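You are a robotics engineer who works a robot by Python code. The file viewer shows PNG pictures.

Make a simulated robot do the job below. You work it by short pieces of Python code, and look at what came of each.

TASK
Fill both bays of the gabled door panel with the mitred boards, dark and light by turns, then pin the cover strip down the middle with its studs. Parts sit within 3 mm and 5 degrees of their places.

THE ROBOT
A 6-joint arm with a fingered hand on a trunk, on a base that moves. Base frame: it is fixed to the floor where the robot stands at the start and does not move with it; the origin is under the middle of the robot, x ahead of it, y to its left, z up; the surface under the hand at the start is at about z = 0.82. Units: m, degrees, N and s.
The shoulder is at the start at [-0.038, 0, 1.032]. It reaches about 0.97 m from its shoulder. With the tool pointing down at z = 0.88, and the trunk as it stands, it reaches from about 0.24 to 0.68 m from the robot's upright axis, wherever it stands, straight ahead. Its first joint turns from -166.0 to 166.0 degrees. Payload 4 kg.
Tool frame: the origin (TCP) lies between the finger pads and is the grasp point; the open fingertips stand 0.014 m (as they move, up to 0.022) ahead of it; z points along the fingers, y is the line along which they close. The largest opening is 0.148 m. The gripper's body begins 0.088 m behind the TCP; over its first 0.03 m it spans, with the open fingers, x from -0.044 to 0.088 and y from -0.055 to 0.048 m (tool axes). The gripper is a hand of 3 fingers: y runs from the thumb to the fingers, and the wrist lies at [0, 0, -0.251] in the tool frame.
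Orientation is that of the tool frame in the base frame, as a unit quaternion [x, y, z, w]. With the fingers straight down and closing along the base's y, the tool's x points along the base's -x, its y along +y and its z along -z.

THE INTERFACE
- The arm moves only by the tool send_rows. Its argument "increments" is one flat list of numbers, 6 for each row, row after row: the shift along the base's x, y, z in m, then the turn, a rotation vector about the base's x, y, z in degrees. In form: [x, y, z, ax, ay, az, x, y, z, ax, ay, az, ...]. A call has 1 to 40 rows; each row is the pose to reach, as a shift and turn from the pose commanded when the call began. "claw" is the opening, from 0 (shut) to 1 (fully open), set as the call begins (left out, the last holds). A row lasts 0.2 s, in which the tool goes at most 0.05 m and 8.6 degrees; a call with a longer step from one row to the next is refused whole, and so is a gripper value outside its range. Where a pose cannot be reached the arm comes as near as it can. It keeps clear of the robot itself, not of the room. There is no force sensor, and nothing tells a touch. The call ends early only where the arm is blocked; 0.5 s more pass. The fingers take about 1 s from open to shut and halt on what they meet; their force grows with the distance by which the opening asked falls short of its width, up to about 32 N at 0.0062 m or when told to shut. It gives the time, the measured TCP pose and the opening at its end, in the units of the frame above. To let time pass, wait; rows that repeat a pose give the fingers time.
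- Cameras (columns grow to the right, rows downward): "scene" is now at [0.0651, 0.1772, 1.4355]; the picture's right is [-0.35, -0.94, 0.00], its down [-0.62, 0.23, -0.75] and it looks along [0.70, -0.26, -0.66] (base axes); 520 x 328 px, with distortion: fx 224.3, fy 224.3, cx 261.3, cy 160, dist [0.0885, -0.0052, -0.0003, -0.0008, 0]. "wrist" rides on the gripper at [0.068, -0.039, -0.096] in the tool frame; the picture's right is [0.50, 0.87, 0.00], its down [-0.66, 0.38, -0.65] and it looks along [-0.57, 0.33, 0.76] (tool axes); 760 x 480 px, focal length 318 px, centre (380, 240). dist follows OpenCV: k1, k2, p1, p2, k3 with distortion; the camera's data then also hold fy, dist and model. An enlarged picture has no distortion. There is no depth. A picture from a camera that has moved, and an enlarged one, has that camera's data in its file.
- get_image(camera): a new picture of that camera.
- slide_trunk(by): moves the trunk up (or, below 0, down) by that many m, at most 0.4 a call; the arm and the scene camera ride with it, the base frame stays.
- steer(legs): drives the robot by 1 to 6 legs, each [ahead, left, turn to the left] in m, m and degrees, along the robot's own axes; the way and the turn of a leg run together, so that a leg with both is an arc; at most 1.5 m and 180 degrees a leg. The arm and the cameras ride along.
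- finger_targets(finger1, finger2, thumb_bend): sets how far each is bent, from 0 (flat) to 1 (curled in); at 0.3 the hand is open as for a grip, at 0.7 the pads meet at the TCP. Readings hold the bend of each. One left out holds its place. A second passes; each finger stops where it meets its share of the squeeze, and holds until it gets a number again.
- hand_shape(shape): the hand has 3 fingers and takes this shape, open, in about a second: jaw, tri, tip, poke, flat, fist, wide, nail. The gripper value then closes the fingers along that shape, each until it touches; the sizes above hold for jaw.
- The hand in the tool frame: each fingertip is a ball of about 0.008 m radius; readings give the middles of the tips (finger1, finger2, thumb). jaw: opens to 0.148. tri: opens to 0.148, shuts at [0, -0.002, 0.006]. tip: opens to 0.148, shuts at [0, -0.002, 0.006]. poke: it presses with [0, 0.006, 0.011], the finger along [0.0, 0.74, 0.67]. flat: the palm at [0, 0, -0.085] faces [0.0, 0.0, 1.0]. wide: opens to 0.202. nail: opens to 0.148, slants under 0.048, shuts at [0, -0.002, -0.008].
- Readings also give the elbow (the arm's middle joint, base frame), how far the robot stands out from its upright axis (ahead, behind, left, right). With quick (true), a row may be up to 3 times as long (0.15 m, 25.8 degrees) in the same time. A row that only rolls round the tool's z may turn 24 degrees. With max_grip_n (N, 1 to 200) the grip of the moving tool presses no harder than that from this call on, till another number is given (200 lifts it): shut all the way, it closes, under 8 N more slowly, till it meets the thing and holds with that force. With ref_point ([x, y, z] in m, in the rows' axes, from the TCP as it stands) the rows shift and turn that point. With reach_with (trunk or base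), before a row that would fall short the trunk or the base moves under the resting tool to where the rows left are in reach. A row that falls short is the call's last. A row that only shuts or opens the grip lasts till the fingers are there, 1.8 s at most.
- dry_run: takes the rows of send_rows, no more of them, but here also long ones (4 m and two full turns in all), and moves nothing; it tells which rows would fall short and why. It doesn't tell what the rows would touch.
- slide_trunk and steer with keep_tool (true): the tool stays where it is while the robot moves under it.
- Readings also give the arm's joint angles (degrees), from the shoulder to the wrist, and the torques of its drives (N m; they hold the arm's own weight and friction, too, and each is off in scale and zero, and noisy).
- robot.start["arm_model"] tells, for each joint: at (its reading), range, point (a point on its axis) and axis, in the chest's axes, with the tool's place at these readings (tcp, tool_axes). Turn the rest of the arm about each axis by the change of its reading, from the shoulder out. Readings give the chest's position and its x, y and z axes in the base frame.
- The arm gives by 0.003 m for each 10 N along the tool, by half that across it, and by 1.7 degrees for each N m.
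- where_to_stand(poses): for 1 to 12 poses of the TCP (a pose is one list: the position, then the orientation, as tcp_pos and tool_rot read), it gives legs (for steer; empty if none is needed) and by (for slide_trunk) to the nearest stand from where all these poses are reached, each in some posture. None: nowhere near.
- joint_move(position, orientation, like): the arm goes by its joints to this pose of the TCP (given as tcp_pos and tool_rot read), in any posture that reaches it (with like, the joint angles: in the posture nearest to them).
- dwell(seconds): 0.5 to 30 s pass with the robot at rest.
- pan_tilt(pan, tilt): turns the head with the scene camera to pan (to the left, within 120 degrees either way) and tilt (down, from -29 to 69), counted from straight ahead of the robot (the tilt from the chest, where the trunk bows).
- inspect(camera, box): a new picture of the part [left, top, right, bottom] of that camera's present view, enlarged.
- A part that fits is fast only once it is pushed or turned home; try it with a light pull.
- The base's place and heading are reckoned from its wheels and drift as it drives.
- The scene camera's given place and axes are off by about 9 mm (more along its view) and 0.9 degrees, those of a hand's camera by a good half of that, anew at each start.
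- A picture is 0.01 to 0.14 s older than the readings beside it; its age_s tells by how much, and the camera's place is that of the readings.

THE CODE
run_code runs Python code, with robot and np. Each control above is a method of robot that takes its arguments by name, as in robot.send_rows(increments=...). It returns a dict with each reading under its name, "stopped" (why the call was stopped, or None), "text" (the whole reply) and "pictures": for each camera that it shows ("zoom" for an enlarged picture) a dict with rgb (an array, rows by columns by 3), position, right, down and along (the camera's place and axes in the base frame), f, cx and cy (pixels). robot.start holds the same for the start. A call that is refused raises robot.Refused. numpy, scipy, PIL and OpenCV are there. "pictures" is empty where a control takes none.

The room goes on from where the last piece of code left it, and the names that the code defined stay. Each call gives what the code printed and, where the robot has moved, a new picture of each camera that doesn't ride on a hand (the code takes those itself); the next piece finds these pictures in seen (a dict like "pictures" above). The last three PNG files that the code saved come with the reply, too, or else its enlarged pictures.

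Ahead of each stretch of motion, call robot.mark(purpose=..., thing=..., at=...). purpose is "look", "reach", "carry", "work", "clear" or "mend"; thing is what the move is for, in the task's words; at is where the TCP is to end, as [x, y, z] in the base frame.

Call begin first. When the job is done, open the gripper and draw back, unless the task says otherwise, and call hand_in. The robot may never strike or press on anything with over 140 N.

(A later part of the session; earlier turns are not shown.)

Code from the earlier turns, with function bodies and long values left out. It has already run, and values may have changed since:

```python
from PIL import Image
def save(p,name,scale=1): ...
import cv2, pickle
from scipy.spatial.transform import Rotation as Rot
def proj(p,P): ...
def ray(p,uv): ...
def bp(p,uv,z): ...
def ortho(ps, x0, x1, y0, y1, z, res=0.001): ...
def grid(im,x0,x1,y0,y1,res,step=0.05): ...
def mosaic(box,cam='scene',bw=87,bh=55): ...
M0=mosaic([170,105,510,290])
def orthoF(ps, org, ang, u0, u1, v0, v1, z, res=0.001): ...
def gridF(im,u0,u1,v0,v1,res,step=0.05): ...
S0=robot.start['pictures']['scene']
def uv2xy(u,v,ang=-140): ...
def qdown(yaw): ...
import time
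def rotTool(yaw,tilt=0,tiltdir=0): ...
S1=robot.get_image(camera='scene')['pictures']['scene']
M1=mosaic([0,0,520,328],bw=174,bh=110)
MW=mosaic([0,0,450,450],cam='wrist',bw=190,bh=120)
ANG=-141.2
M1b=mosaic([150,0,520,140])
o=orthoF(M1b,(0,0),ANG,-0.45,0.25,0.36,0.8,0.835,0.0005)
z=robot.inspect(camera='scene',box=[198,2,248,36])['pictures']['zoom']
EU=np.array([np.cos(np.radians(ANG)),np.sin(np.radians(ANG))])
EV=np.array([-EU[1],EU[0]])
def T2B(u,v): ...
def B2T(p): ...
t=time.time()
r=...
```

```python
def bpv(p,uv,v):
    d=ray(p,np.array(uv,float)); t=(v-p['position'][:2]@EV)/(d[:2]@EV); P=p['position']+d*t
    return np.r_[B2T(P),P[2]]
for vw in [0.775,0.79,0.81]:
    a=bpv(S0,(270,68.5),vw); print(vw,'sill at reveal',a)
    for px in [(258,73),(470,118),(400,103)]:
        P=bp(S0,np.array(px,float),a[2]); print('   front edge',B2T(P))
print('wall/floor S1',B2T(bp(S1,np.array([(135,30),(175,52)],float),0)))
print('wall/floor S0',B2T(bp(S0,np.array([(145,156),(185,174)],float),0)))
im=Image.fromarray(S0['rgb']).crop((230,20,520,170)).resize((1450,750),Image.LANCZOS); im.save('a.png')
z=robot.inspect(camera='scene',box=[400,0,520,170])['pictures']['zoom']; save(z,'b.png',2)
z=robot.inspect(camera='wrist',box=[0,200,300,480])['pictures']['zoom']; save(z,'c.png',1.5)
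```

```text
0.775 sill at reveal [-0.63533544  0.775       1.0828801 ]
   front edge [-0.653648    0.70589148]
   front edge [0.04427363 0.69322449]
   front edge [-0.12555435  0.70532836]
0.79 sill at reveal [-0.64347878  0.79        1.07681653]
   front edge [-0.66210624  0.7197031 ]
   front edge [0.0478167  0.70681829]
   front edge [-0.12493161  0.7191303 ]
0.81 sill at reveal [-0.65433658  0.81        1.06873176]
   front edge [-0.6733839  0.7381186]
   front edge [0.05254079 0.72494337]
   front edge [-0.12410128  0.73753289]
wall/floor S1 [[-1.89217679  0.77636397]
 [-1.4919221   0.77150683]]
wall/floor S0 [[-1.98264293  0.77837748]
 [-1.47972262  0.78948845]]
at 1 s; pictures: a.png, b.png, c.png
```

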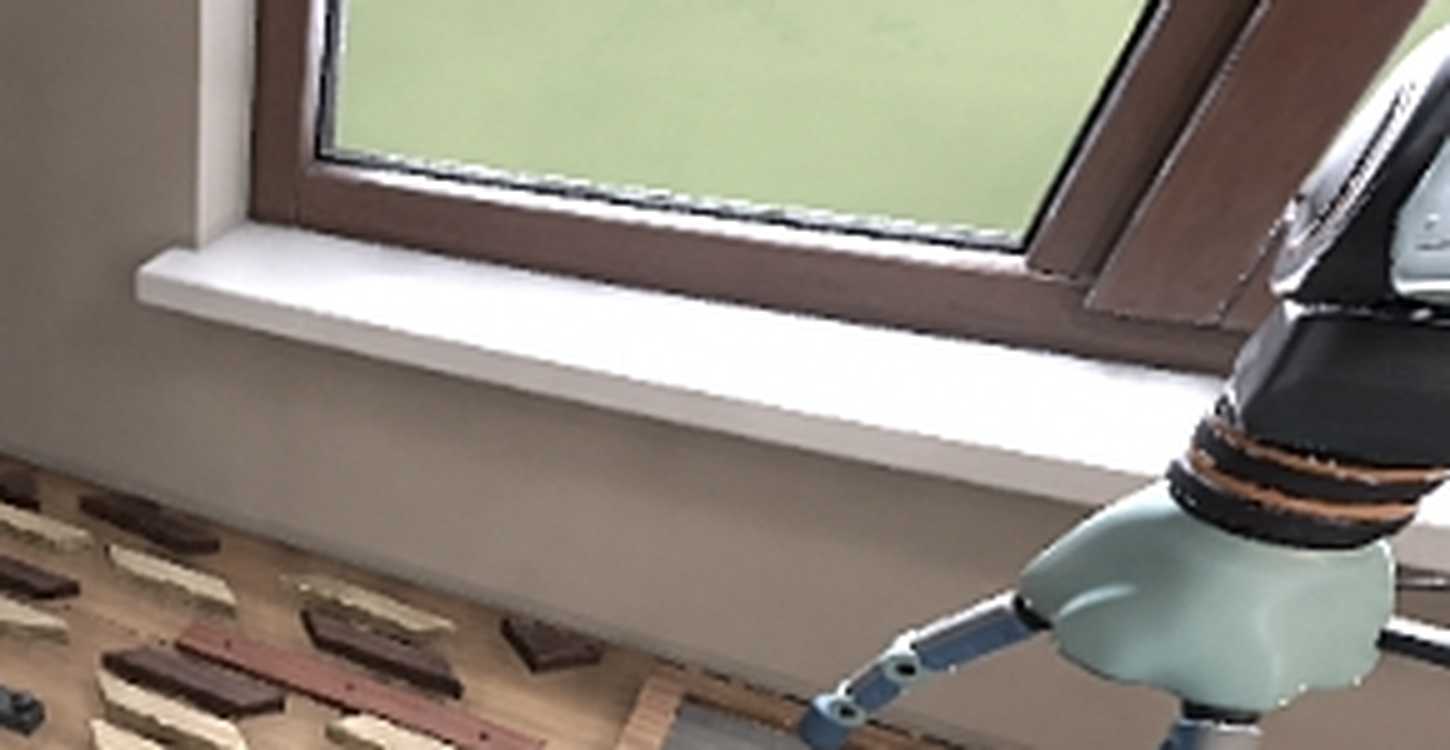

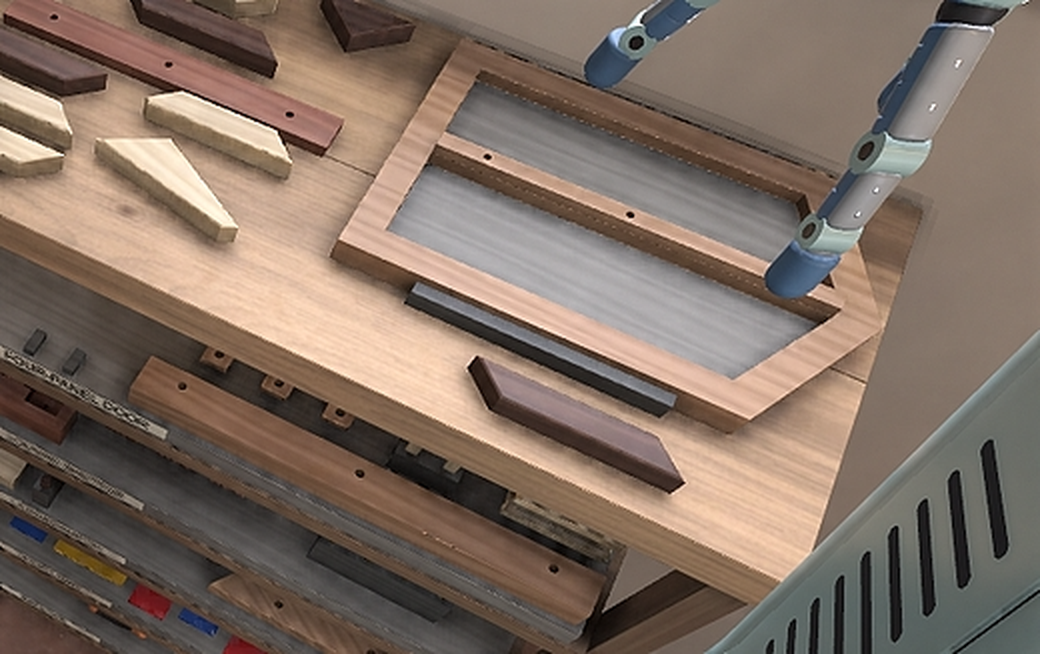

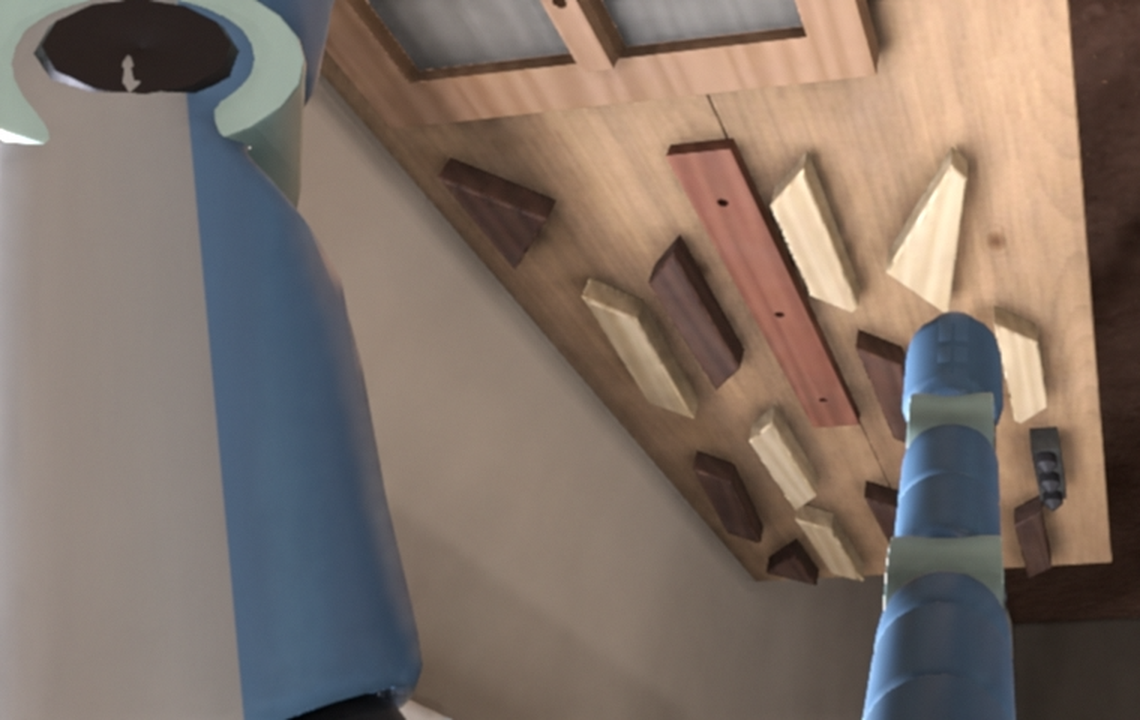

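```python
robot.mark(purpose='reach',thing='mitred boards (stand tall for reach)',at=[0.264,-0.309,1.185])
r=robot.slide_trunk(by=0.12)
print(r['text'])
S2=robot.get_image(camera='scene')['pictures']['scene']
W2=robot.get_image(camera='wrist')['pictures']['wrist']
print(S2['position'],S2['along'],W2['position'])
save(S2,'a.png',2.5); save(W2,'b.png',1.5)
```

```text
clock: 3.4
tcp_pos: [0.2605, -0.3099, 1.1835]
tool_rot: [-0.001, 1.0, 0.001, 0.001]
finger_gap: 0.148
shape: jaw
bend: [0.3, 0.3, 0.3]
fingertips: [[0.0712, 0.0407, 0.0064], [-0.0706, 0.041, 0.0059], [0.0002, -0.0824, 0.0062]]
joint angles: [51.3, 2.8, 0.0, 104.6, 4.7, 69.3, -142.9]
joint torques: [0.55, -7.66, -0.3, -8.54, 0.09, -0.03, -0.05]
elbow: [0.0562, -0.0443, 1.5228]
trunk travel left (down, up): [-0.302, 0.015]
robot x, y, heading: [0.0021, -0.0015, 0.1]
stands out: [0.344, 0.26, 0.346, 0.401]
chest position: [-0.0454, 0.0012, 1.1571]
chest axes: [[0.9955, 0.0, -0.0949], [0.0, 1.0, 0.0], [0.0949, 0.0, 0.9955]]
head pan, tilt: [-19.9, 68.7]
[0.0248 0.1893 1.5209] [ 0.3436 -0.1239 -0.9309] [ 0.1941 -0.3501  1.2803]
at 3 s; pictures: scene, a.png, b.png
```

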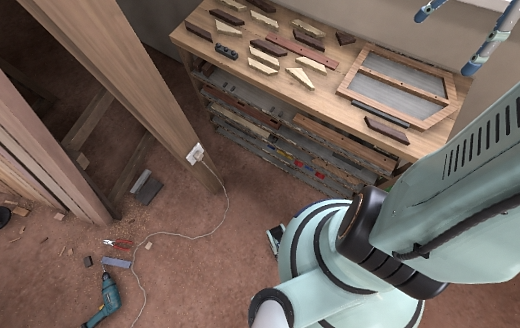

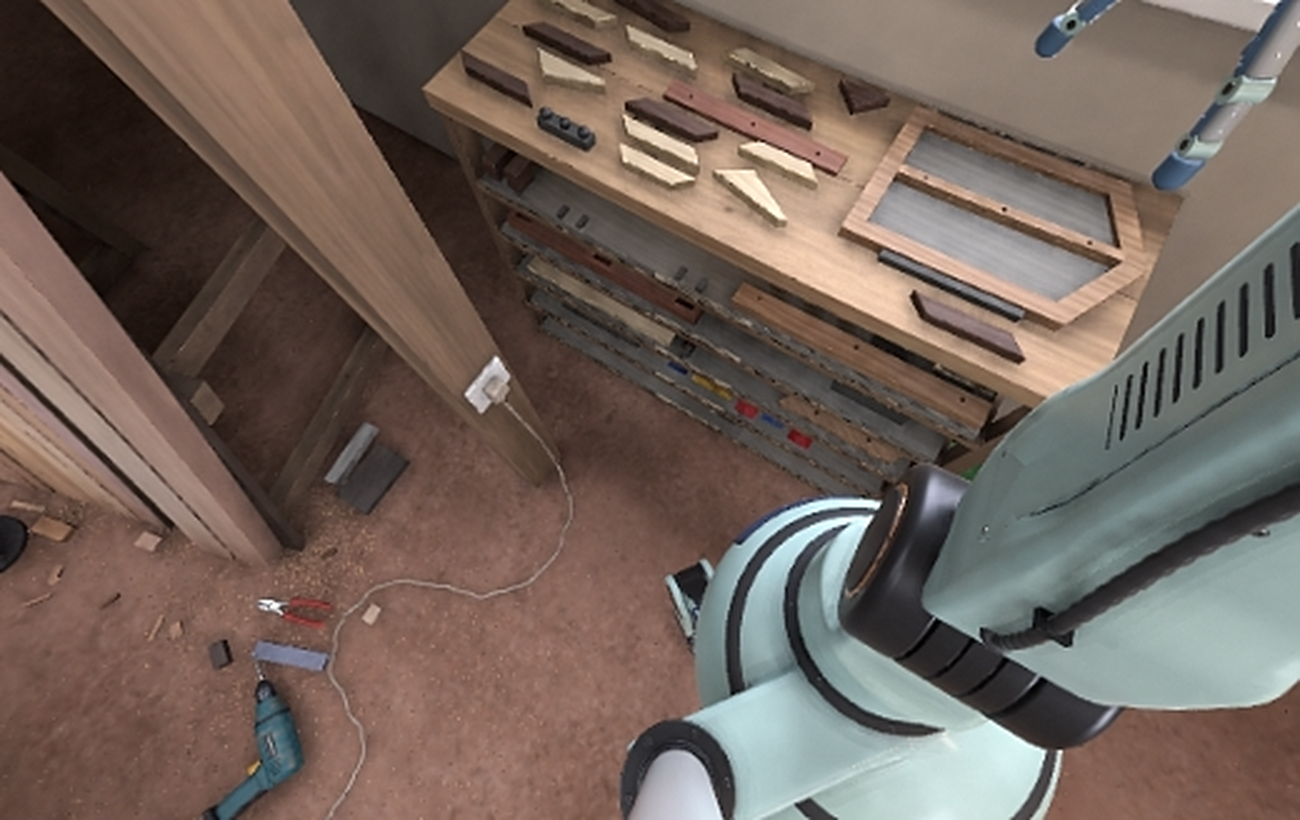

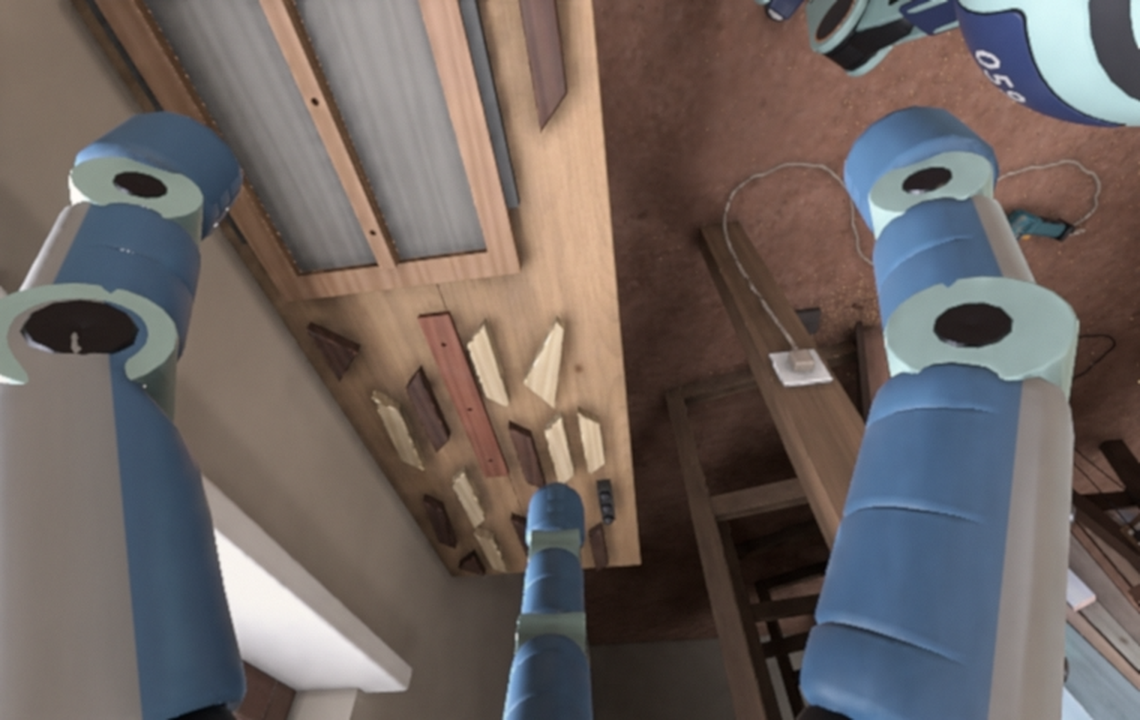

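```python
sil=[(695,660),(700,600),(720,560),(760,520),(800,502),(840,497),(880,500),(700,705),(1060,750),(1060,790),(1050,818)]
for zz in [0.95,0.85,0.75]:
    print(zz,[tuple(bp(S2,np.array(s)/2.5,zz)[:2].round(3)) for s in sil])
print('knee',[tuple(bp(S2,np.array(s)/2.5,0.38)[:2].round(3)) for s in [(665,578),(705,558),(690,650)]])
def tri(obs):
    A=np.zeros((3,3)); b=np.zeros(3)
    for p,uv in obs:
        d=ray(p,np.array(uv,float)); d/=np.linalg.norm(d); M=np.eye(3)-np.outer(d,d); A+=M; b+=M@p['position']
    P=np.linalg.solve(A,b)
    return P,[ (proj(p,P)[0]-np.array(uv)).round(1) for p,uv in obs]
def TZ(P): return np.r_[B2T(P),P[2]].round(4)
P,e=tri([(S0,(257.3,73.6)),(W2,(411/1.5,672/1.5))]); print('sill front-left top?',TZ(P),e)
P,e=tri([(S0,(257.3,80)),(W2,(411/1.5,672/1.5))]); print('sill front-left bottom?',TZ(P),e)
P,e=tri([(S0,(257.3,73.6)),(W2,(405/1.5,690/1.5))]); print('sill front-left top?',TZ(P),e)
P,e=tri([(S0,(270,70)),(W2,(358/1.5,692/1.5))]); print('reveal',TZ(P),e)
P,e=tri([(S0,(176,148.5)),(S2,(169,36)),(W2,(640/1.5,565/1.5))]); print('table front-left',TZ(P),e)
print('post foot',B2T(bp(S2,np.array([(535,487),(563,458),(520,470)])/2.5,0)))
print('post foot W',B2T(bp(W2,np.array([(700,229),(735,222)])/1.5,0)))
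MS2=mosaic([160,0,490,170])
MW2=mosaic([0,0,450,480],cam='wrist',bw=152,bh=96)
z=robot.inspect(camera='wrist',box=[130,300,310,480])['pictures']['zoom']; save(z,'a.png',1.5); ZS=z
z=robot.inspect(camera='wrist',box=[480,0,760,150])['pictures']['zoom']; save(z,'b.png',1.5)
```

```text
0.95 [(np.float64(-0.017), np.float64(0.164)), (np.float64(0.028), np.float64(0.141)), (np.float64(0.055), np.float64(0.109)), (np.float64(0.078), np.float64(0.057)), (np.float64(0.081), np.float64(0.011)), (np.float64(0.072), np.float64(-0.029)), (np.float64(0.056), np.float64(-0.065)), (np.float64(-0.051), np.float64(0.173)), (np.float64(-0.175), np.float64(-0.099)), (np.float64(-0.197), np.float64(-0.082)), (np.float64(-0.21), np.float64(-0.063))]
0.85 [(np.float64(-0.024), np.float64(0.16)), (np.float64(0.029), np.float64(0.133)), (np.float64(0.061), np.float64(0.095)), (np.float64(0.087), np.float64(0.033)), (np.float64(0.09), np.float64(-0.02)), (np.float64(0.08), np.float64(-0.067)), (np.float64(0.061), np.float64(-0.109)), (np.float64(-0.064), np.float64(0.17)), (np.float64(-0.21), np.float64(-0.15)), (np.float64(-0.236), np.float64(-0.129)), (np.float64(-0.251), np.float64(-0.107))]
0.75 [(np.float64(-0.031), np.float64(0.155)), (np.float64(0.03), np.float64(0.124)), (np.float64(0.066), np.float64(0.081)), (np.float64(0.096), np.float64(0.01)), (np.float64(0.1), np.float64(-0.051)), (np.float64(0.088), np.float64(-0.105)), (np.float64(0.067), np.float64(-0.154)), (np.float64(-0.077), np.float64(0.167)), (np.float64(-0.245), np.float64(-0.2)), (np.float64(-0.275), np.float64(-0.177)), (np.float64(-0.293), np.float64(-0.151))]
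knee [(np.float64(0.091), np.float64(0.142)), (np.float64(0.099), np.float64(0.055)), (np.float64(-0.04), np.float64(0.142))]
sill front-left top? [-0.6817  0.7453  1.0591] [array([-0. ,  0.8]), array([-0.7,  1.6])]
sill front-left bottom? [-0.6765  0.7389  1.0484] [array([ 0.2, -2.4]), array([ 2.5, -5. ])]
sill front-left top? [-0.6795  0.7441  1.0714] [array([ 0.2, -2. ]), array([ 2. , -4.1])]
reveal [-0.6441  0.794   1.079 ] [array([ 0.3, -2.3]), array([ 2.8, -5.2])]
table front-left [-0.9043  0.3932  0.8053] [array([-1.6, -1.5]), array([ 1. , -1.9]), array([ 1.6, -4.2])]
post foot [[-0.59189698 -0.00822239]
 [-0.5734856   0.09812595]
 [-0.65503412  0.00912837]]
post foot W [[-0.59755411  0.11830395]
 [-0.59131179  0.0202985 ]]
at 3 s; pictures: a.png, b.png
```

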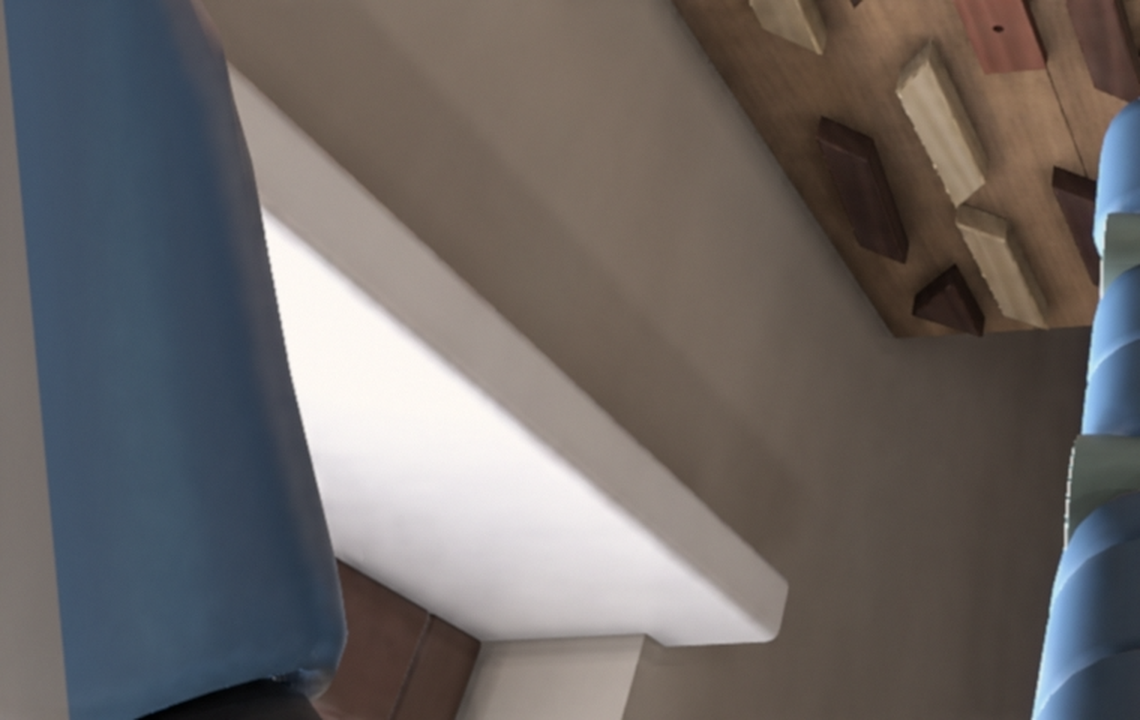

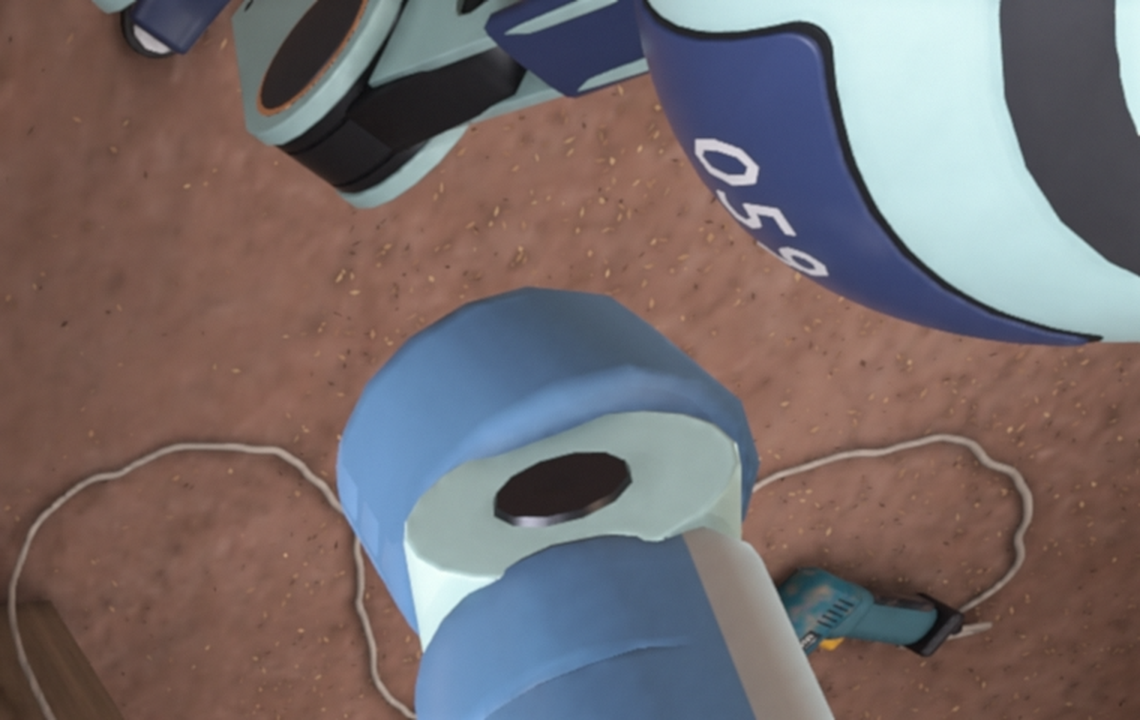

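```python
goal=T2B(-0.28,0.09); th=38.7
D=goal-np.array([0.0021,-0.0015]); h=np.radians(th/2+0.1)
al=np.array([[np.cos(h),np.sin(h)],[-np.sin(h),np.cos(h)]])@D/np.sinc(th/360)
print(goal,al)
robot.mark(purpose='reach',thing='mitred boards (stand alongside the bench)',at=[*T2B(-0.54,0.40),1.18])
r=robot.steer(legs=[[al[0],al[1],th]])
print(r['text'])
print('stand uv',B2T(r['robot x, y, heading'][:2]))
robot.mark(purpose='look',thing='boards and door panel on the bench',at=r['tcp_pos'])
r=robot.pan_tilt(pan=-92,tilt=45)
print(r['text'])
S3=robot.get_image(camera='scene')['pictures']['scene']
W3=robot.get_image(camera='wrist')['pictures']['wrist']
save(S3,'a.png',2.5); save(W3,'b.png',1.5)
```

```text
[0.27460897 0.10530865] [0.29815868 0.0101643 ]
clock: 5.9
tcp_pos: [0.6678, 0.023, 1.1847]
tool_rot: [-0.326, 0.945, 0.001, 0.002]
finger_gap: 0.148
shape: jaw
bend: [0.3, 0.3, 0.3]
fingertips: [[0.0712, 0.0407, 0.0064], [-0.0706, 0.041, 0.0059], [0.0002, -0.0824, 0.0062]]
joint angles: [51.3, 2.8, 0.0, 104.4, 4.7, 69.3, -142.8]
joint torques: [0.33, -7.67, -0.34, -7.84, -0.04, -0.15, 0.04]
elbow: [0.3419, 0.1053, 1.5214]
trunk travel left (down, up): [-0.302, 0.015]
robot x, y, heading: [0.2711, 0.1068, 38.1]
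stands out: [0.347, 0.26, 0.346, 0.401]
chest position: [0.2357, 0.079, 1.1577]
chest axes: [[0.7846, 0.6124, -0.0965], [-0.6153, 0.7883, -0.0001], [0.076, 0.0595, 0.9953]]
head pan, tilt: [-19.9, 68.7]
stand uv [-0.27819981  0.086639  ]
clock: 7.8
tcp_pos: [0.6678, 0.023, 1.1847]
tool_rot: [-0.326, 0.945, 0.001, 0.002]
finger_gap: 0.148
shape: jaw
bend: [0.3, 0.3, 0.3]
fingertips: [[0.0712, 0.0407, 0.0064], [-0.0706, 0.041, 0.0059], [0.0002, -0.0824, 0.0062]]
joint angles: [51.3, 2.8, 0.0, 104.5, 4.7, 69.3, -142.8]
joint torques: [0.61, -7.85, -0.24, -8.42, 0.01, -0.04, 0.03]
elbow: [0.3419, 0.1053, 1.5214]
trunk travel left (down, up): [-0.302, 0.015]
robot x, y, heading: [0.2714, 0.107, 38.1]
stands out: [0.346, 0.26, 0.321, 0.401]
chest position: [0.2357, 0.0789, 1.1576]
chest axes: [[0.7845, 0.6126, -0.0962], [-0.6155, 0.7881, 0.0], [0.0758, 0.0592, 0.9954]]
head pan, tilt: [-92.1, 45.0]
at 8 s; pictures: scene, a.png, b.png
```

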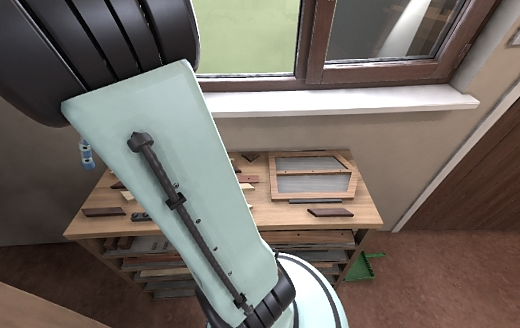

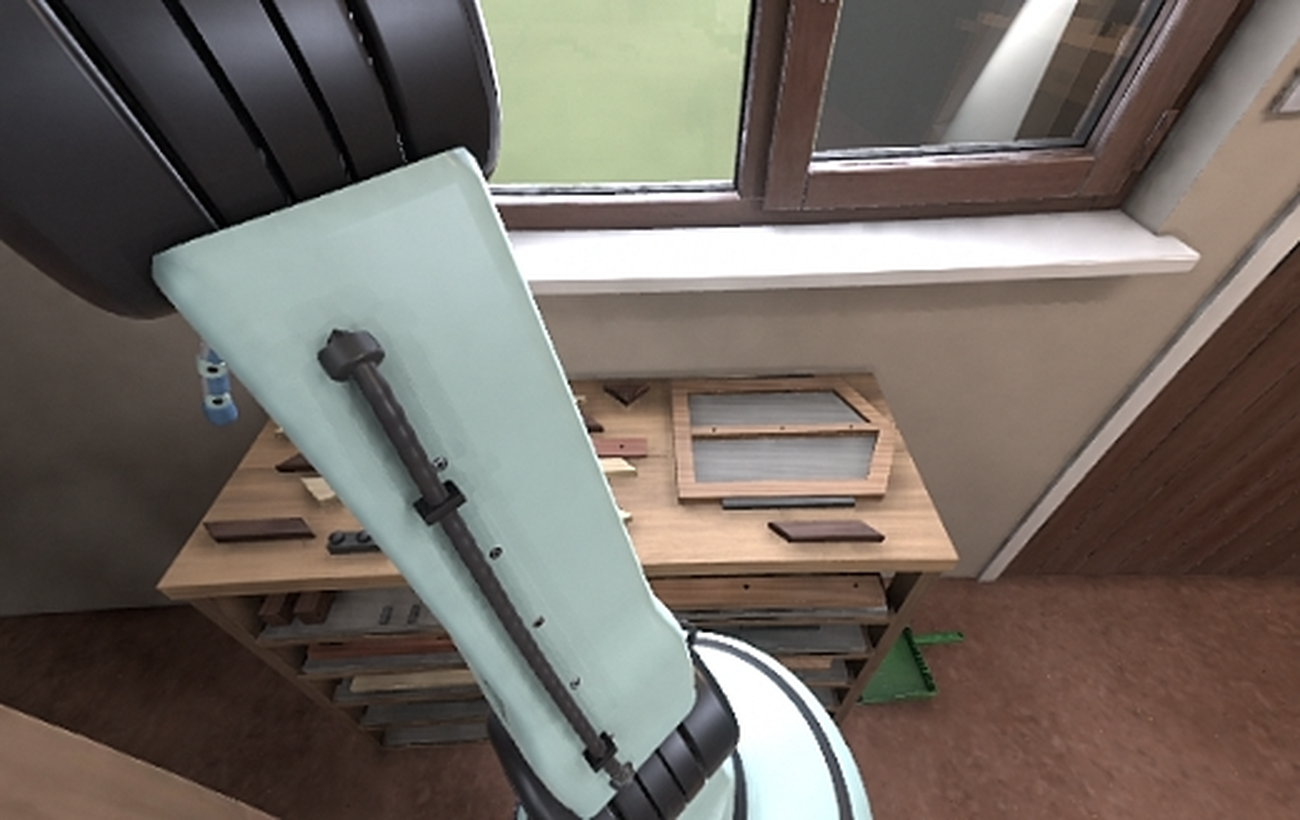

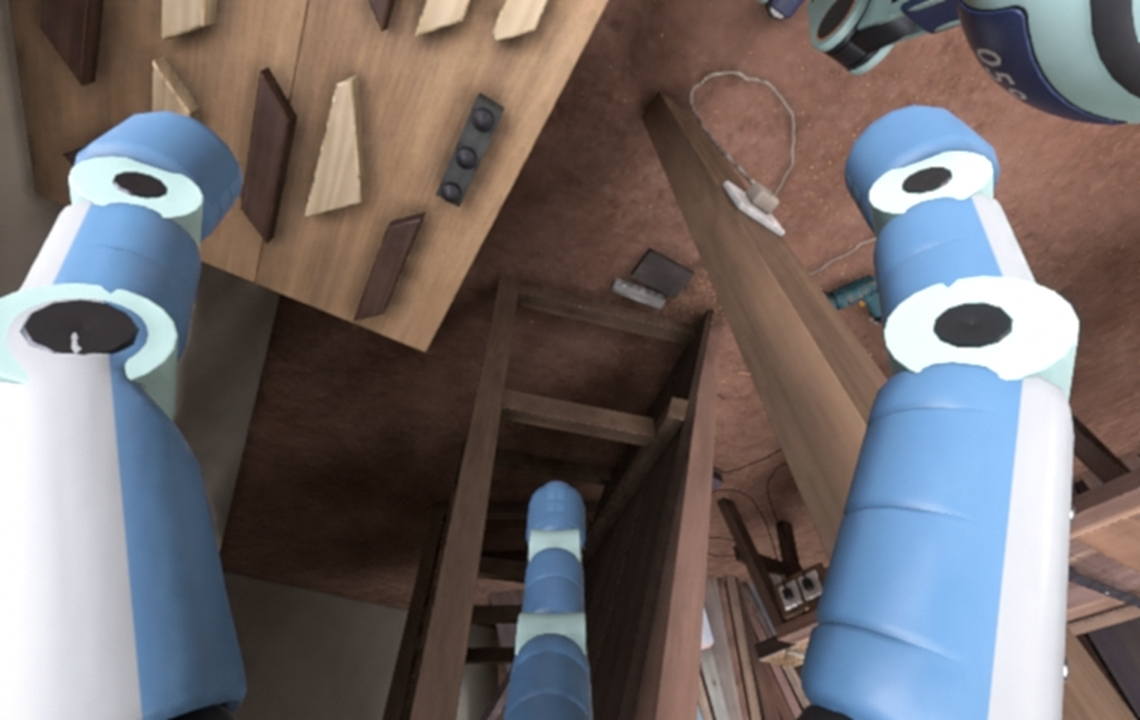

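```python
t=time.time()
MS3=mosaic([225,135,390,230])
MS3s=mosaic([200,75,490,125])
MW3=mosaic([0,0,430,250],cam='wrist',bw=152,bh=96)
ST3=robot.dwell.__doc__
print(time.time()-t,len(MS3),len(MW3))
def composite(tiles,f=None):
    if f is None: f=tiles[0]['f']
    xs=[];ys=[]
    for p in tiles:
        h,w=p['rgb'].shape[:2]
        xs+=[(0-p['cx'])/p['f'],(w-p['cx'])/p['f']]; ys+=[(0-p['cy'])/p['f'],(h-p['cy'])/p['f']]
    cx=-np.floor(min(xs)*f); cy=-np.floor(min(ys)*f); W=int(np.ceil(max(xs)*f+cx)); H=int(np.ceil(max(ys)*f+cy))
    out=np.zeros((H,W,3),np.float32); wt=np.zeros((H,W),np.float32)
    for p in tiles:
        h,w=p['rgb'].shape[:2]; s=f/p['f']
        # tile index i <-> ray (i+.5-cx)/f ; composite index j <-> ray (j-cx)/f
        M=np.array([[s,0,cx+s*(0.5-p['cx'])],[0,s,cy+s*(0.5-p['cy'])]])
        yy,xx=np.mgrid[0:h,0:w]; m=np.clip(np.minimum(np.minimum(xx,w-1-xx),np.minimum(yy,h-1-yy))-1,0,30).astype(np.float32)
        x0=max(int(M[0,2])-2,0); y0=max(int(M[1,2])-2,0); x1=min(int(M[0,2]+s*w)+3,W); y1=min(int(M[1,2]+s*h)+3,H)
        M2=M.copy(); M2[0,2]-=x0; M2[1,2]-=y0
        a=cv2.warpAffine(p['rgb'].astype(np.float32),M2,(x1-x0,y1-y0),flags=cv2.INTER_CUBIC,borderMode=cv2.BORDER_REPLICATE); b=cv2.warpAffine(m,M2,(x1-x0,y1-y0))
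        out[y0:y1,x0:x1]+=a*b[...,None]; wt[y0:y1,x0:x1]+=b
    p=tiles[0]
    return dict(rgb=np.clip(out/np.maximum(wt,1e-6)[...,None],0,255).astype(np.uint8),valid=wt>0.5,f=f,cx=cx,cy=cy,position=p['position'].copy(),right=p['right'].copy(),down=p['down'].copy(),along=p['along'].copy())
V={}
for n,tl,cam,st in [('s0',M0,'s',0),('s1',M1b,'s',0),('s2',MS2,'s',0),('w0',MW,'w',0),('w2',MW2,'w',0),('s3',MS3+MS3s,'s',1),('w3',MW3,'w',1)]:
    V[n]=composite(tl); V[n]['cam']=cam; V[n]['stand']=st; print(n,V[n]['rgb'].shape,V[n]['f'],np.ptp([p['position'] for p in tl],axis=0))
# pixel convention check
c=V['w3']; ref=W3
s=c['f']/ref['f']
g=cv2.GaussianBlur(cv2.cvtColor(c['rgb'],cv2.COLOR_RGB2GRAY).astype(np.float32),(0,0),2.5)
M=np.array([[s,0,c['cx']+s*(0.5-ref['cx'])],[0,s,c['cy']+s*(0.5-ref['cy'])]])
a=cv2.warpAffine(g,M,(420,240),flags=cv2.INTER_LINEAR|cv2.WARP_INVERSE_MAP); b=cv2.cvtColor(ref['rgb'],cv2.COLOR_RGB2GRAY).astype(np.float32)[:240,:420]
print(cv2.findTransformECC(a[10:-10,10:-10],b[10:-10,10:-10],np.eye(2,3,dtype=np.float32),cv2.MOTION_AFFINE))
save(V['w3'],'a.png',0.7); save(V['s3'],'b.png',0.8); save(V['w2'],'c.png',0.5)
```

```text
25.569194555282593 6 16
s0 (1090, 1947, 3) 1343.4 [0. 0. 0.]
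s1 (848, 2184, 3) 1390.8 [0. 0. 0.]
s2 (1021, 1965, 3) 1386.8 [0. 0. 0.]
w0 (1800, 1800, 3) 1269.8 [0. 0. 0.]
w2 (2400, 2251, 3) 1587.3 [0. 0. 0.]
s3 (916, 1658, 3) 1337.6 [0. 0. 0.]
w3 (1250, 2151, 3) 1587.3 [0. 0. 0.]
(0.9929624046956167, array([[ 1.0014641 ,  0.00163182, -0.4262384 ],
       [ 0.00125022,  1.0001035 , -0.04321601]], dtype=float32))
at 8 s; pictures: a.png, b.png, c.png
```

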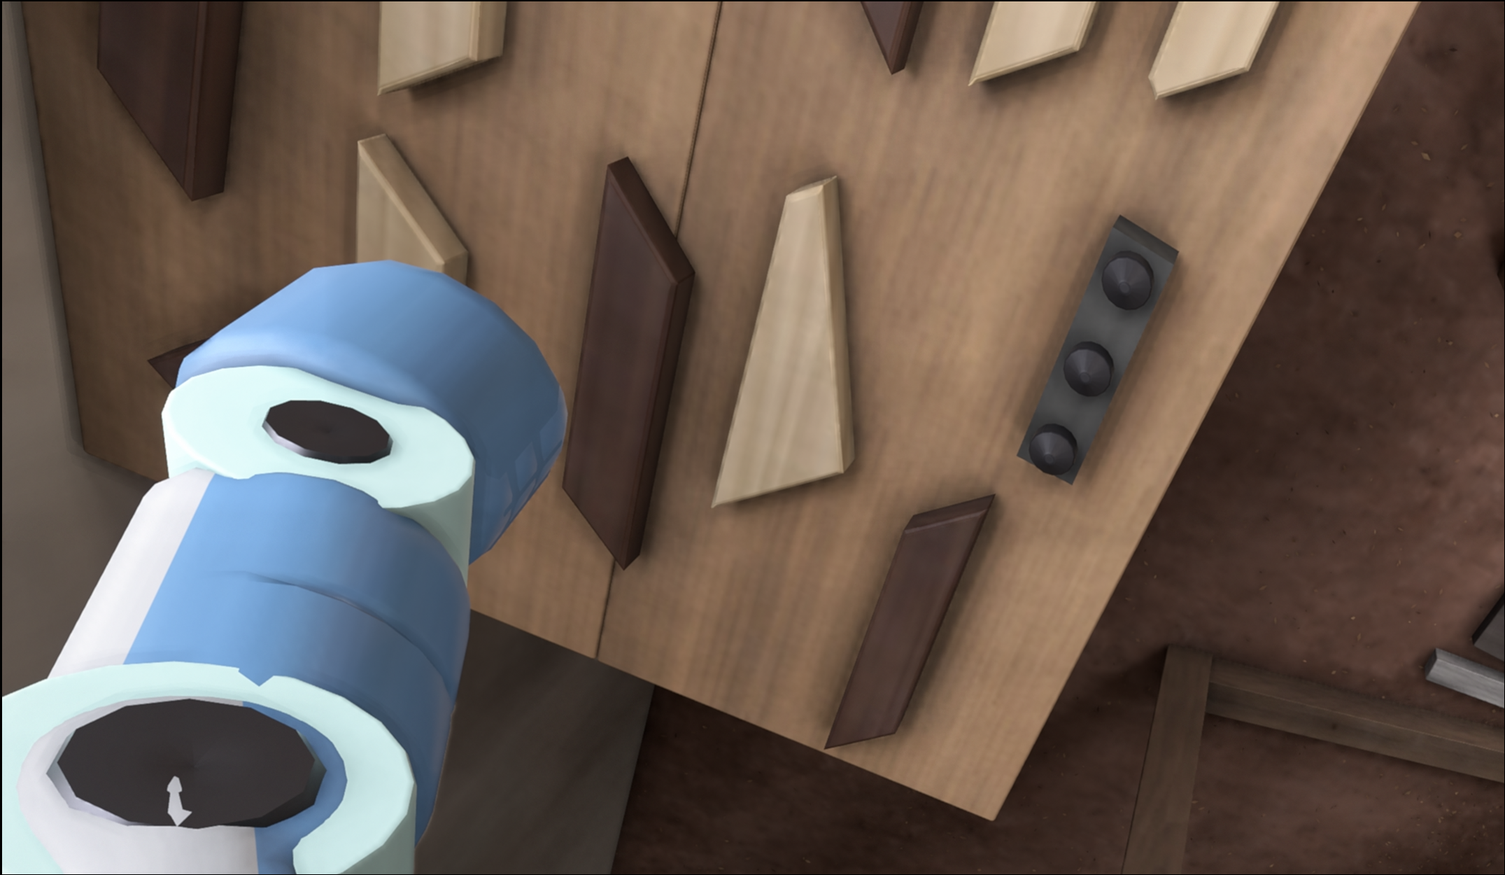

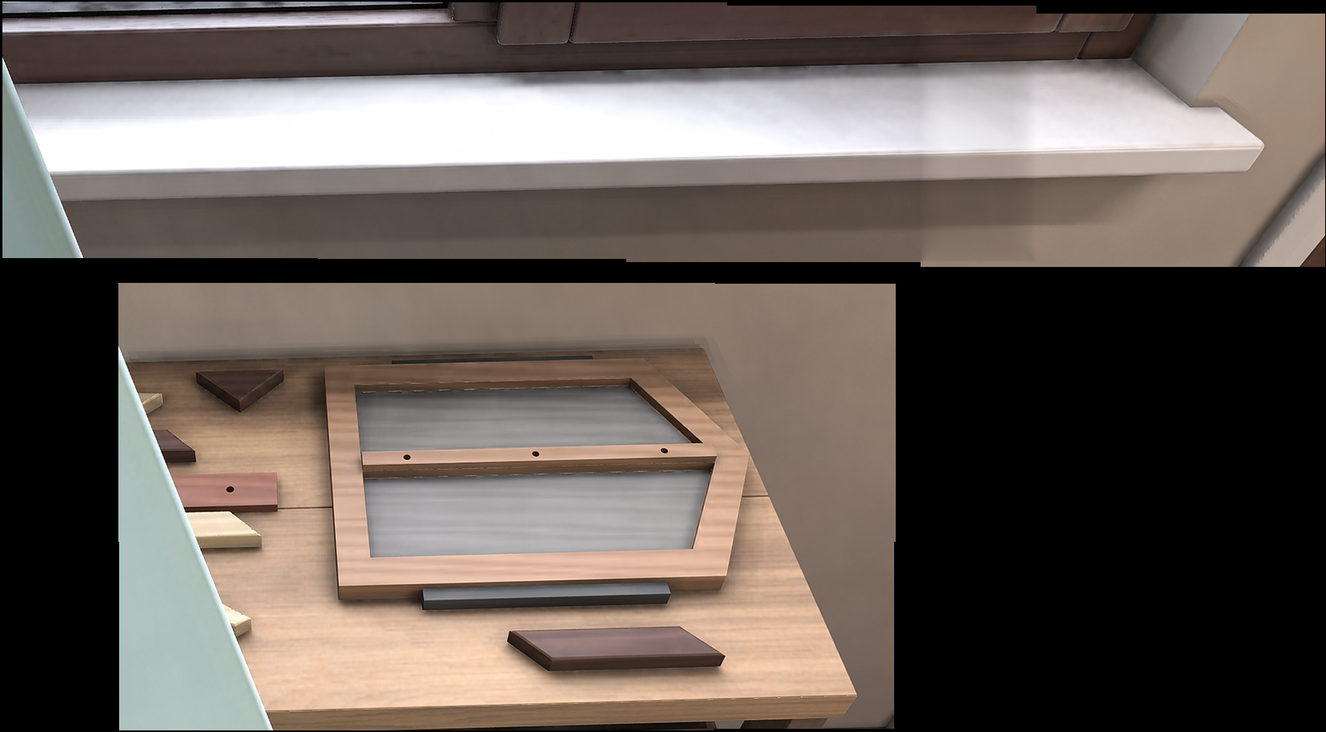

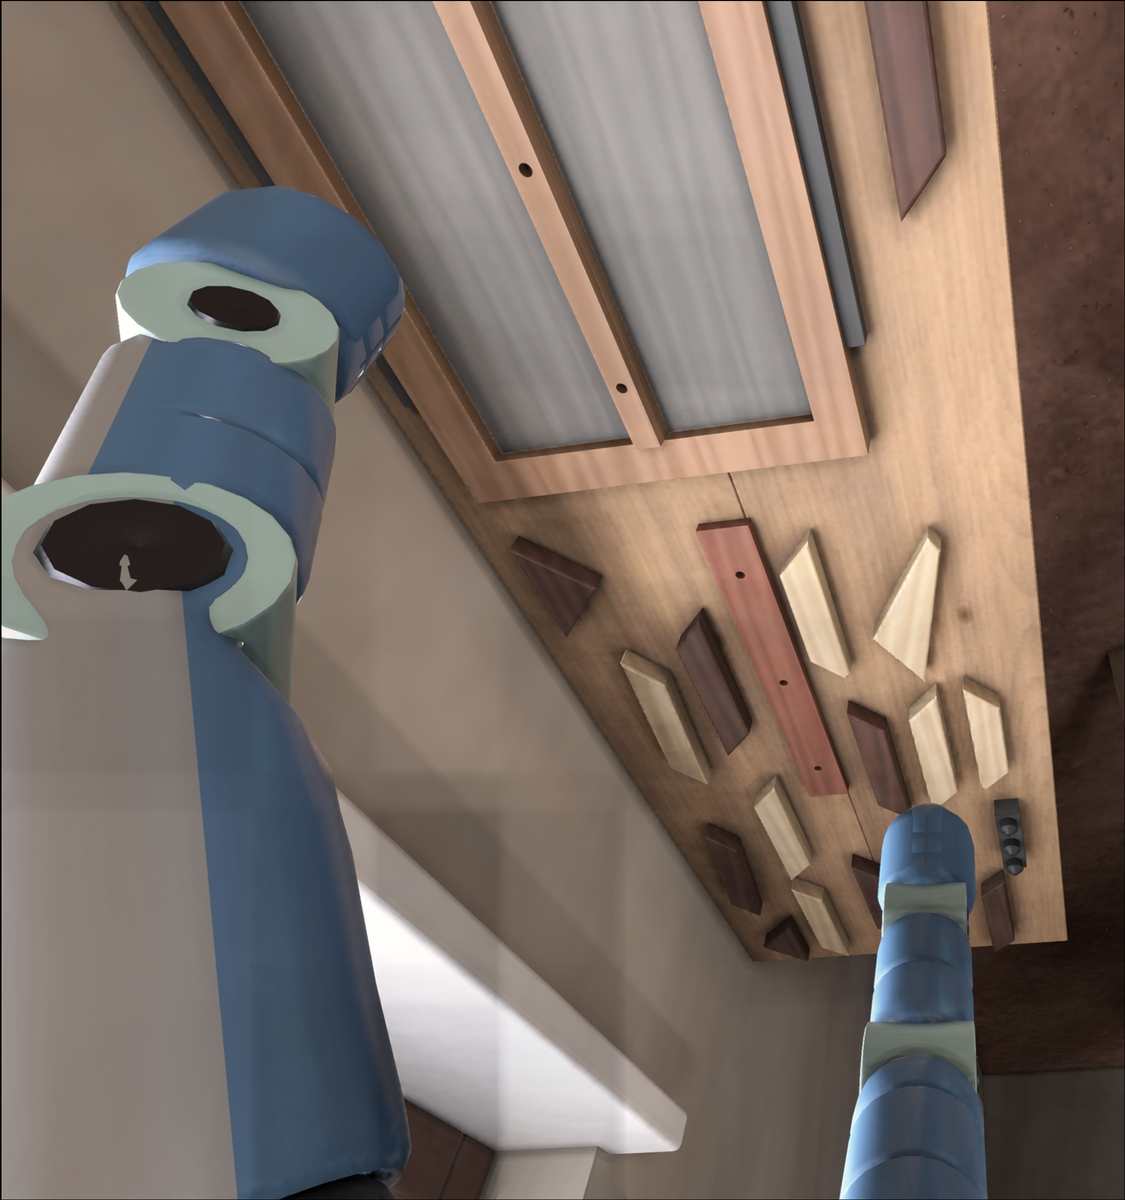

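```python
RT=Rot.from_euler('z',ANG,degrees=True)   # bench frame -> base frame
def toB(P): return RT.apply(np.asarray(P,float))
def toT(P): return RT.inv().apply(np.asarray(P,float))
def Rtool(psi,lean=0,ldir=270):
    # bench frame; psi = heading of tool y; the wrist leans toward heading ldir
    R=Rot.from_quat(qdown(psi))
    ax=np.array([-np.sin(np.radians(ldir)),np.cos(np.radians(ldir)),0])
    return Rot.from_rotvec(ax*np.radians(lean))*R
STATE={'r':r}
def cur():
    r=STATE['r']; return toT(r['tcp_pos']), RT.inv()*Rot.from_quat(r['tool_rot'])
def descr(R):
    M=R.as_matrix(); w=-M[:,2]; lean=np.degrees(np.arccos(np.clip(w[2],-1,1))); ld=np.degrees(np.arctan2(w[1],w[0]))%360
    ax=np.array([-np.sin(np.radians(ld)),np.cos(np.radians(ld)),0]); y=(Rot.from_rotvec(-ax*np.radians(lean))*R).as_matrix()[:,1]
    return np.degrees(np.arctan2(y[1],y[0])),lean,ld
def status(r=None):
    r=r or STATE['r']; p,R=cur()
    print('t=%.1f uvz'%r['clock'],p.round(4),'psi/lean/dir',np.round(descr(R),2),'gap',r['finger_gap'],'j',r['joint angles'],'stop',r['stopped'])
def leanvec(R):
    psi,l,d=descr(R); return np.array([psi,l*np.cos(np.radians(d)),l*np.sin(np.radians(d))])
def fromlv(a): return Rtool(a[0],np.hypot(a[1],a[2]),np.degrees(np.arctan2(a[2],a[1])))
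from scipy.interpolate import PchipInterpolator
def plan(way,vmax=0.04,amax=7.5,minrows=1,start=None,ease=True):
    # way: list of (pos, [psi, lean_u, lean_v]); psi is unwrapped relative to the start by the caller's dpsi choice
    p0,R0=start or cur(); a0=leanvec(R0)
    pts=[np.r_[p0,a0]]
    for p,a in way:
        a=np.array(a,float); pts.append(np.r_[p,a])
    # shift start psi by multiples of 360 using the arm azimuth so that the wrist never winds through its limit
    base=B2T(STATE['r']['robot x, y, heading'][:2])
    for q in pts:
        az=np.degrees(np.arctan2(q[1]-base[1],q[0]-base[0])); q[3]=az+((q[3]-az+180)%360-180)
    pts=np.array(pts)
    d=np.maximum(np.linalg.norm(np.diff(pts[:,:3],axis=0),axis=1)/vmax,np.linalg.norm(np.diff(pts[:,3:],axis=0),axis=1)/amax)+1e-6
    s=np.r_[0,np.cumsum(d)]; f=PchipInterpolator(s,pts) if len(pts)>2 else (lambda x: pts[0]+np.outer(np.asarray(x)/s[-1],pts[1]-pts[0]))
    ss=np.linspace(0,s[-1],400); Q=f(ss)
    L=np.r_[0,np.cumsum(np.maximum(np.linalg.norm(np.diff(Q[:,:3],axis=0),axis=1)/vmax,np.linalg.norm(np.diff(Q[:,3:],axis=0),axis=1)/amax)+1e-9)]
    n=max(minrows,int(np.ceil(L[-1]+(2.0 if ease and L[-1]>1 else 0))))
    w=np.ones(n)
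    if ease and n>=3:
        w[0]=0.5; w[-1]=0.3
        if n>=5: w[-2]=0.7
    tt=np.cumsum(w)/w.sum()*L[-1]
    Q=f(np.interp(tt,L,ss)); rows=[]; prev=np.zeros(3)
    for q in Q:
        rv=(RT*fromlv(q[3:])*R0.inv()*RT.inv()).as_rotvec()
        n_=np.linalg.norm(rv)
        if n_>1e-9:
            alt=rv-2*np.pi*rv/n_
            if np.linalg.norm(alt-prev)<np.linalg.norm(rv-prev): rv=alt
        prev=rv
        rows.append(np.r_[toB(q[:3]-p0),np.degrees(rv)])
    return np.array(rows)
def send(rows,**k):
    r=robot.send_rows(increments=[float(x) for x in np.asarray(rows).ravel()],**k); STATE['r']=r; status(); return r
def dry(rows):
    r=robot.dry_run(increments=[float(x) for x in np.asarray(rows).ravel()]); print(len(rows),'rows:',r['text'].split('\n')[0]); return r
def mark(purpose,thing,p): robot.mark(purpose=purpose,thing=thing,at=[float(x) for x in toB(p)])
def shot(name,box=(0,0,760,480),zoom=4):
    bw=int(760/zoom); bh=int(480/zoom); ps=[]
    nx=max(int(np.ceil((box[2]-box[0]-bw)/(bw-6)))+1,1); ny=max(int(np.ceil((box[3]-box[1]-bh)/(bh-6)))+1,1)
    for l in np.linspace(box[0],max(box[2]-bw,box[0]),nx):
        for t in np.linspace(box[1],max(box[3]-bh,box[1]),ny):
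            ps.append(robot.inspect(camera='wrist',box=[int(l),int(t),int(l)+bw,int(t)+bh])['pictures']['zoom'])
    c=composite(ps); c['cam']='w'; c['stand']=STAND; c['r']={k:v for k,v in STATE['r'].items() if k!='pictures'}; V[name]=c; return c
STAND=1
V['w3']['r']={k:v for k,v in r.items() if k!='pictures'}
status()
rows=plan([((-0.39,0.50,1.07),(205,0,0))]); dry(rows)
mark('reach','dark triangle board',(-0.265,0.72,0.84))
send(rows,claw=0.36)
print(STATE['r']['text'])
c=shot('w4'); save(c,'a.png',0.5)
```

```text
t=7.8 uvz [-0.5349  0.4005  1.1847] psi/lean/dir [-90.73   0.26   6.8 ] gap 0.148 j [51.3, 2.8, 0.0, 104.5, 4.7, 69.3, -142.8] stop None
11 rows: every row is in reach
t=10.5 uvz [-0.3906  0.5015  1.0697] psi/lean/dir [-155.04    0.26   64.65] gap 0.053 j [74.2, 14.3, 0.0, 112.4, 7.0, 52.2, -104.1] stop None
clock: 10.5
tcp_pos: [0.6187, -0.1461, 1.0697]
tool_rot: [0.227, 0.974, 0.002, -0.001]
finger_gap: 0.053
shape: jaw
bend: [0.56, 0.56, 0.56]
fingertips: [[0.0292, 0.0172, 0.0066], [-0.0302, 0.0162, 0.0055], [0.0008, -0.0341, 0.006]]
joint angles: [74.2, 14.3, 0.0, 112.4, 7.0, 52.2, -104.1]
joint torques: [0.87, -9.77, -0.16, -7.02, -0.04, -0.11, -0.03]
elbow: [0.3895, 0.0397, 1.5028]
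joints allow a turn about the tool's z of: [270.0, -60.0]
trunk travel left (down, up): [-0.302, 0.015]
robot x, y, heading: [0.2714, 0.107, 38.1]
stands out: [0.26, 0.26, 0.321, 0.465]
chest position: [0.2357, 0.0789, 1.1577]
chest axes: [[0.7845, 0.6126, -0.0962], [-0.6155, 0.7881, 0.0], [0.0758, 0.0592, 0.9954]]
head pan, tilt: [-92.1, 45.0]
at 11 s; pictures: scene, a.png
```

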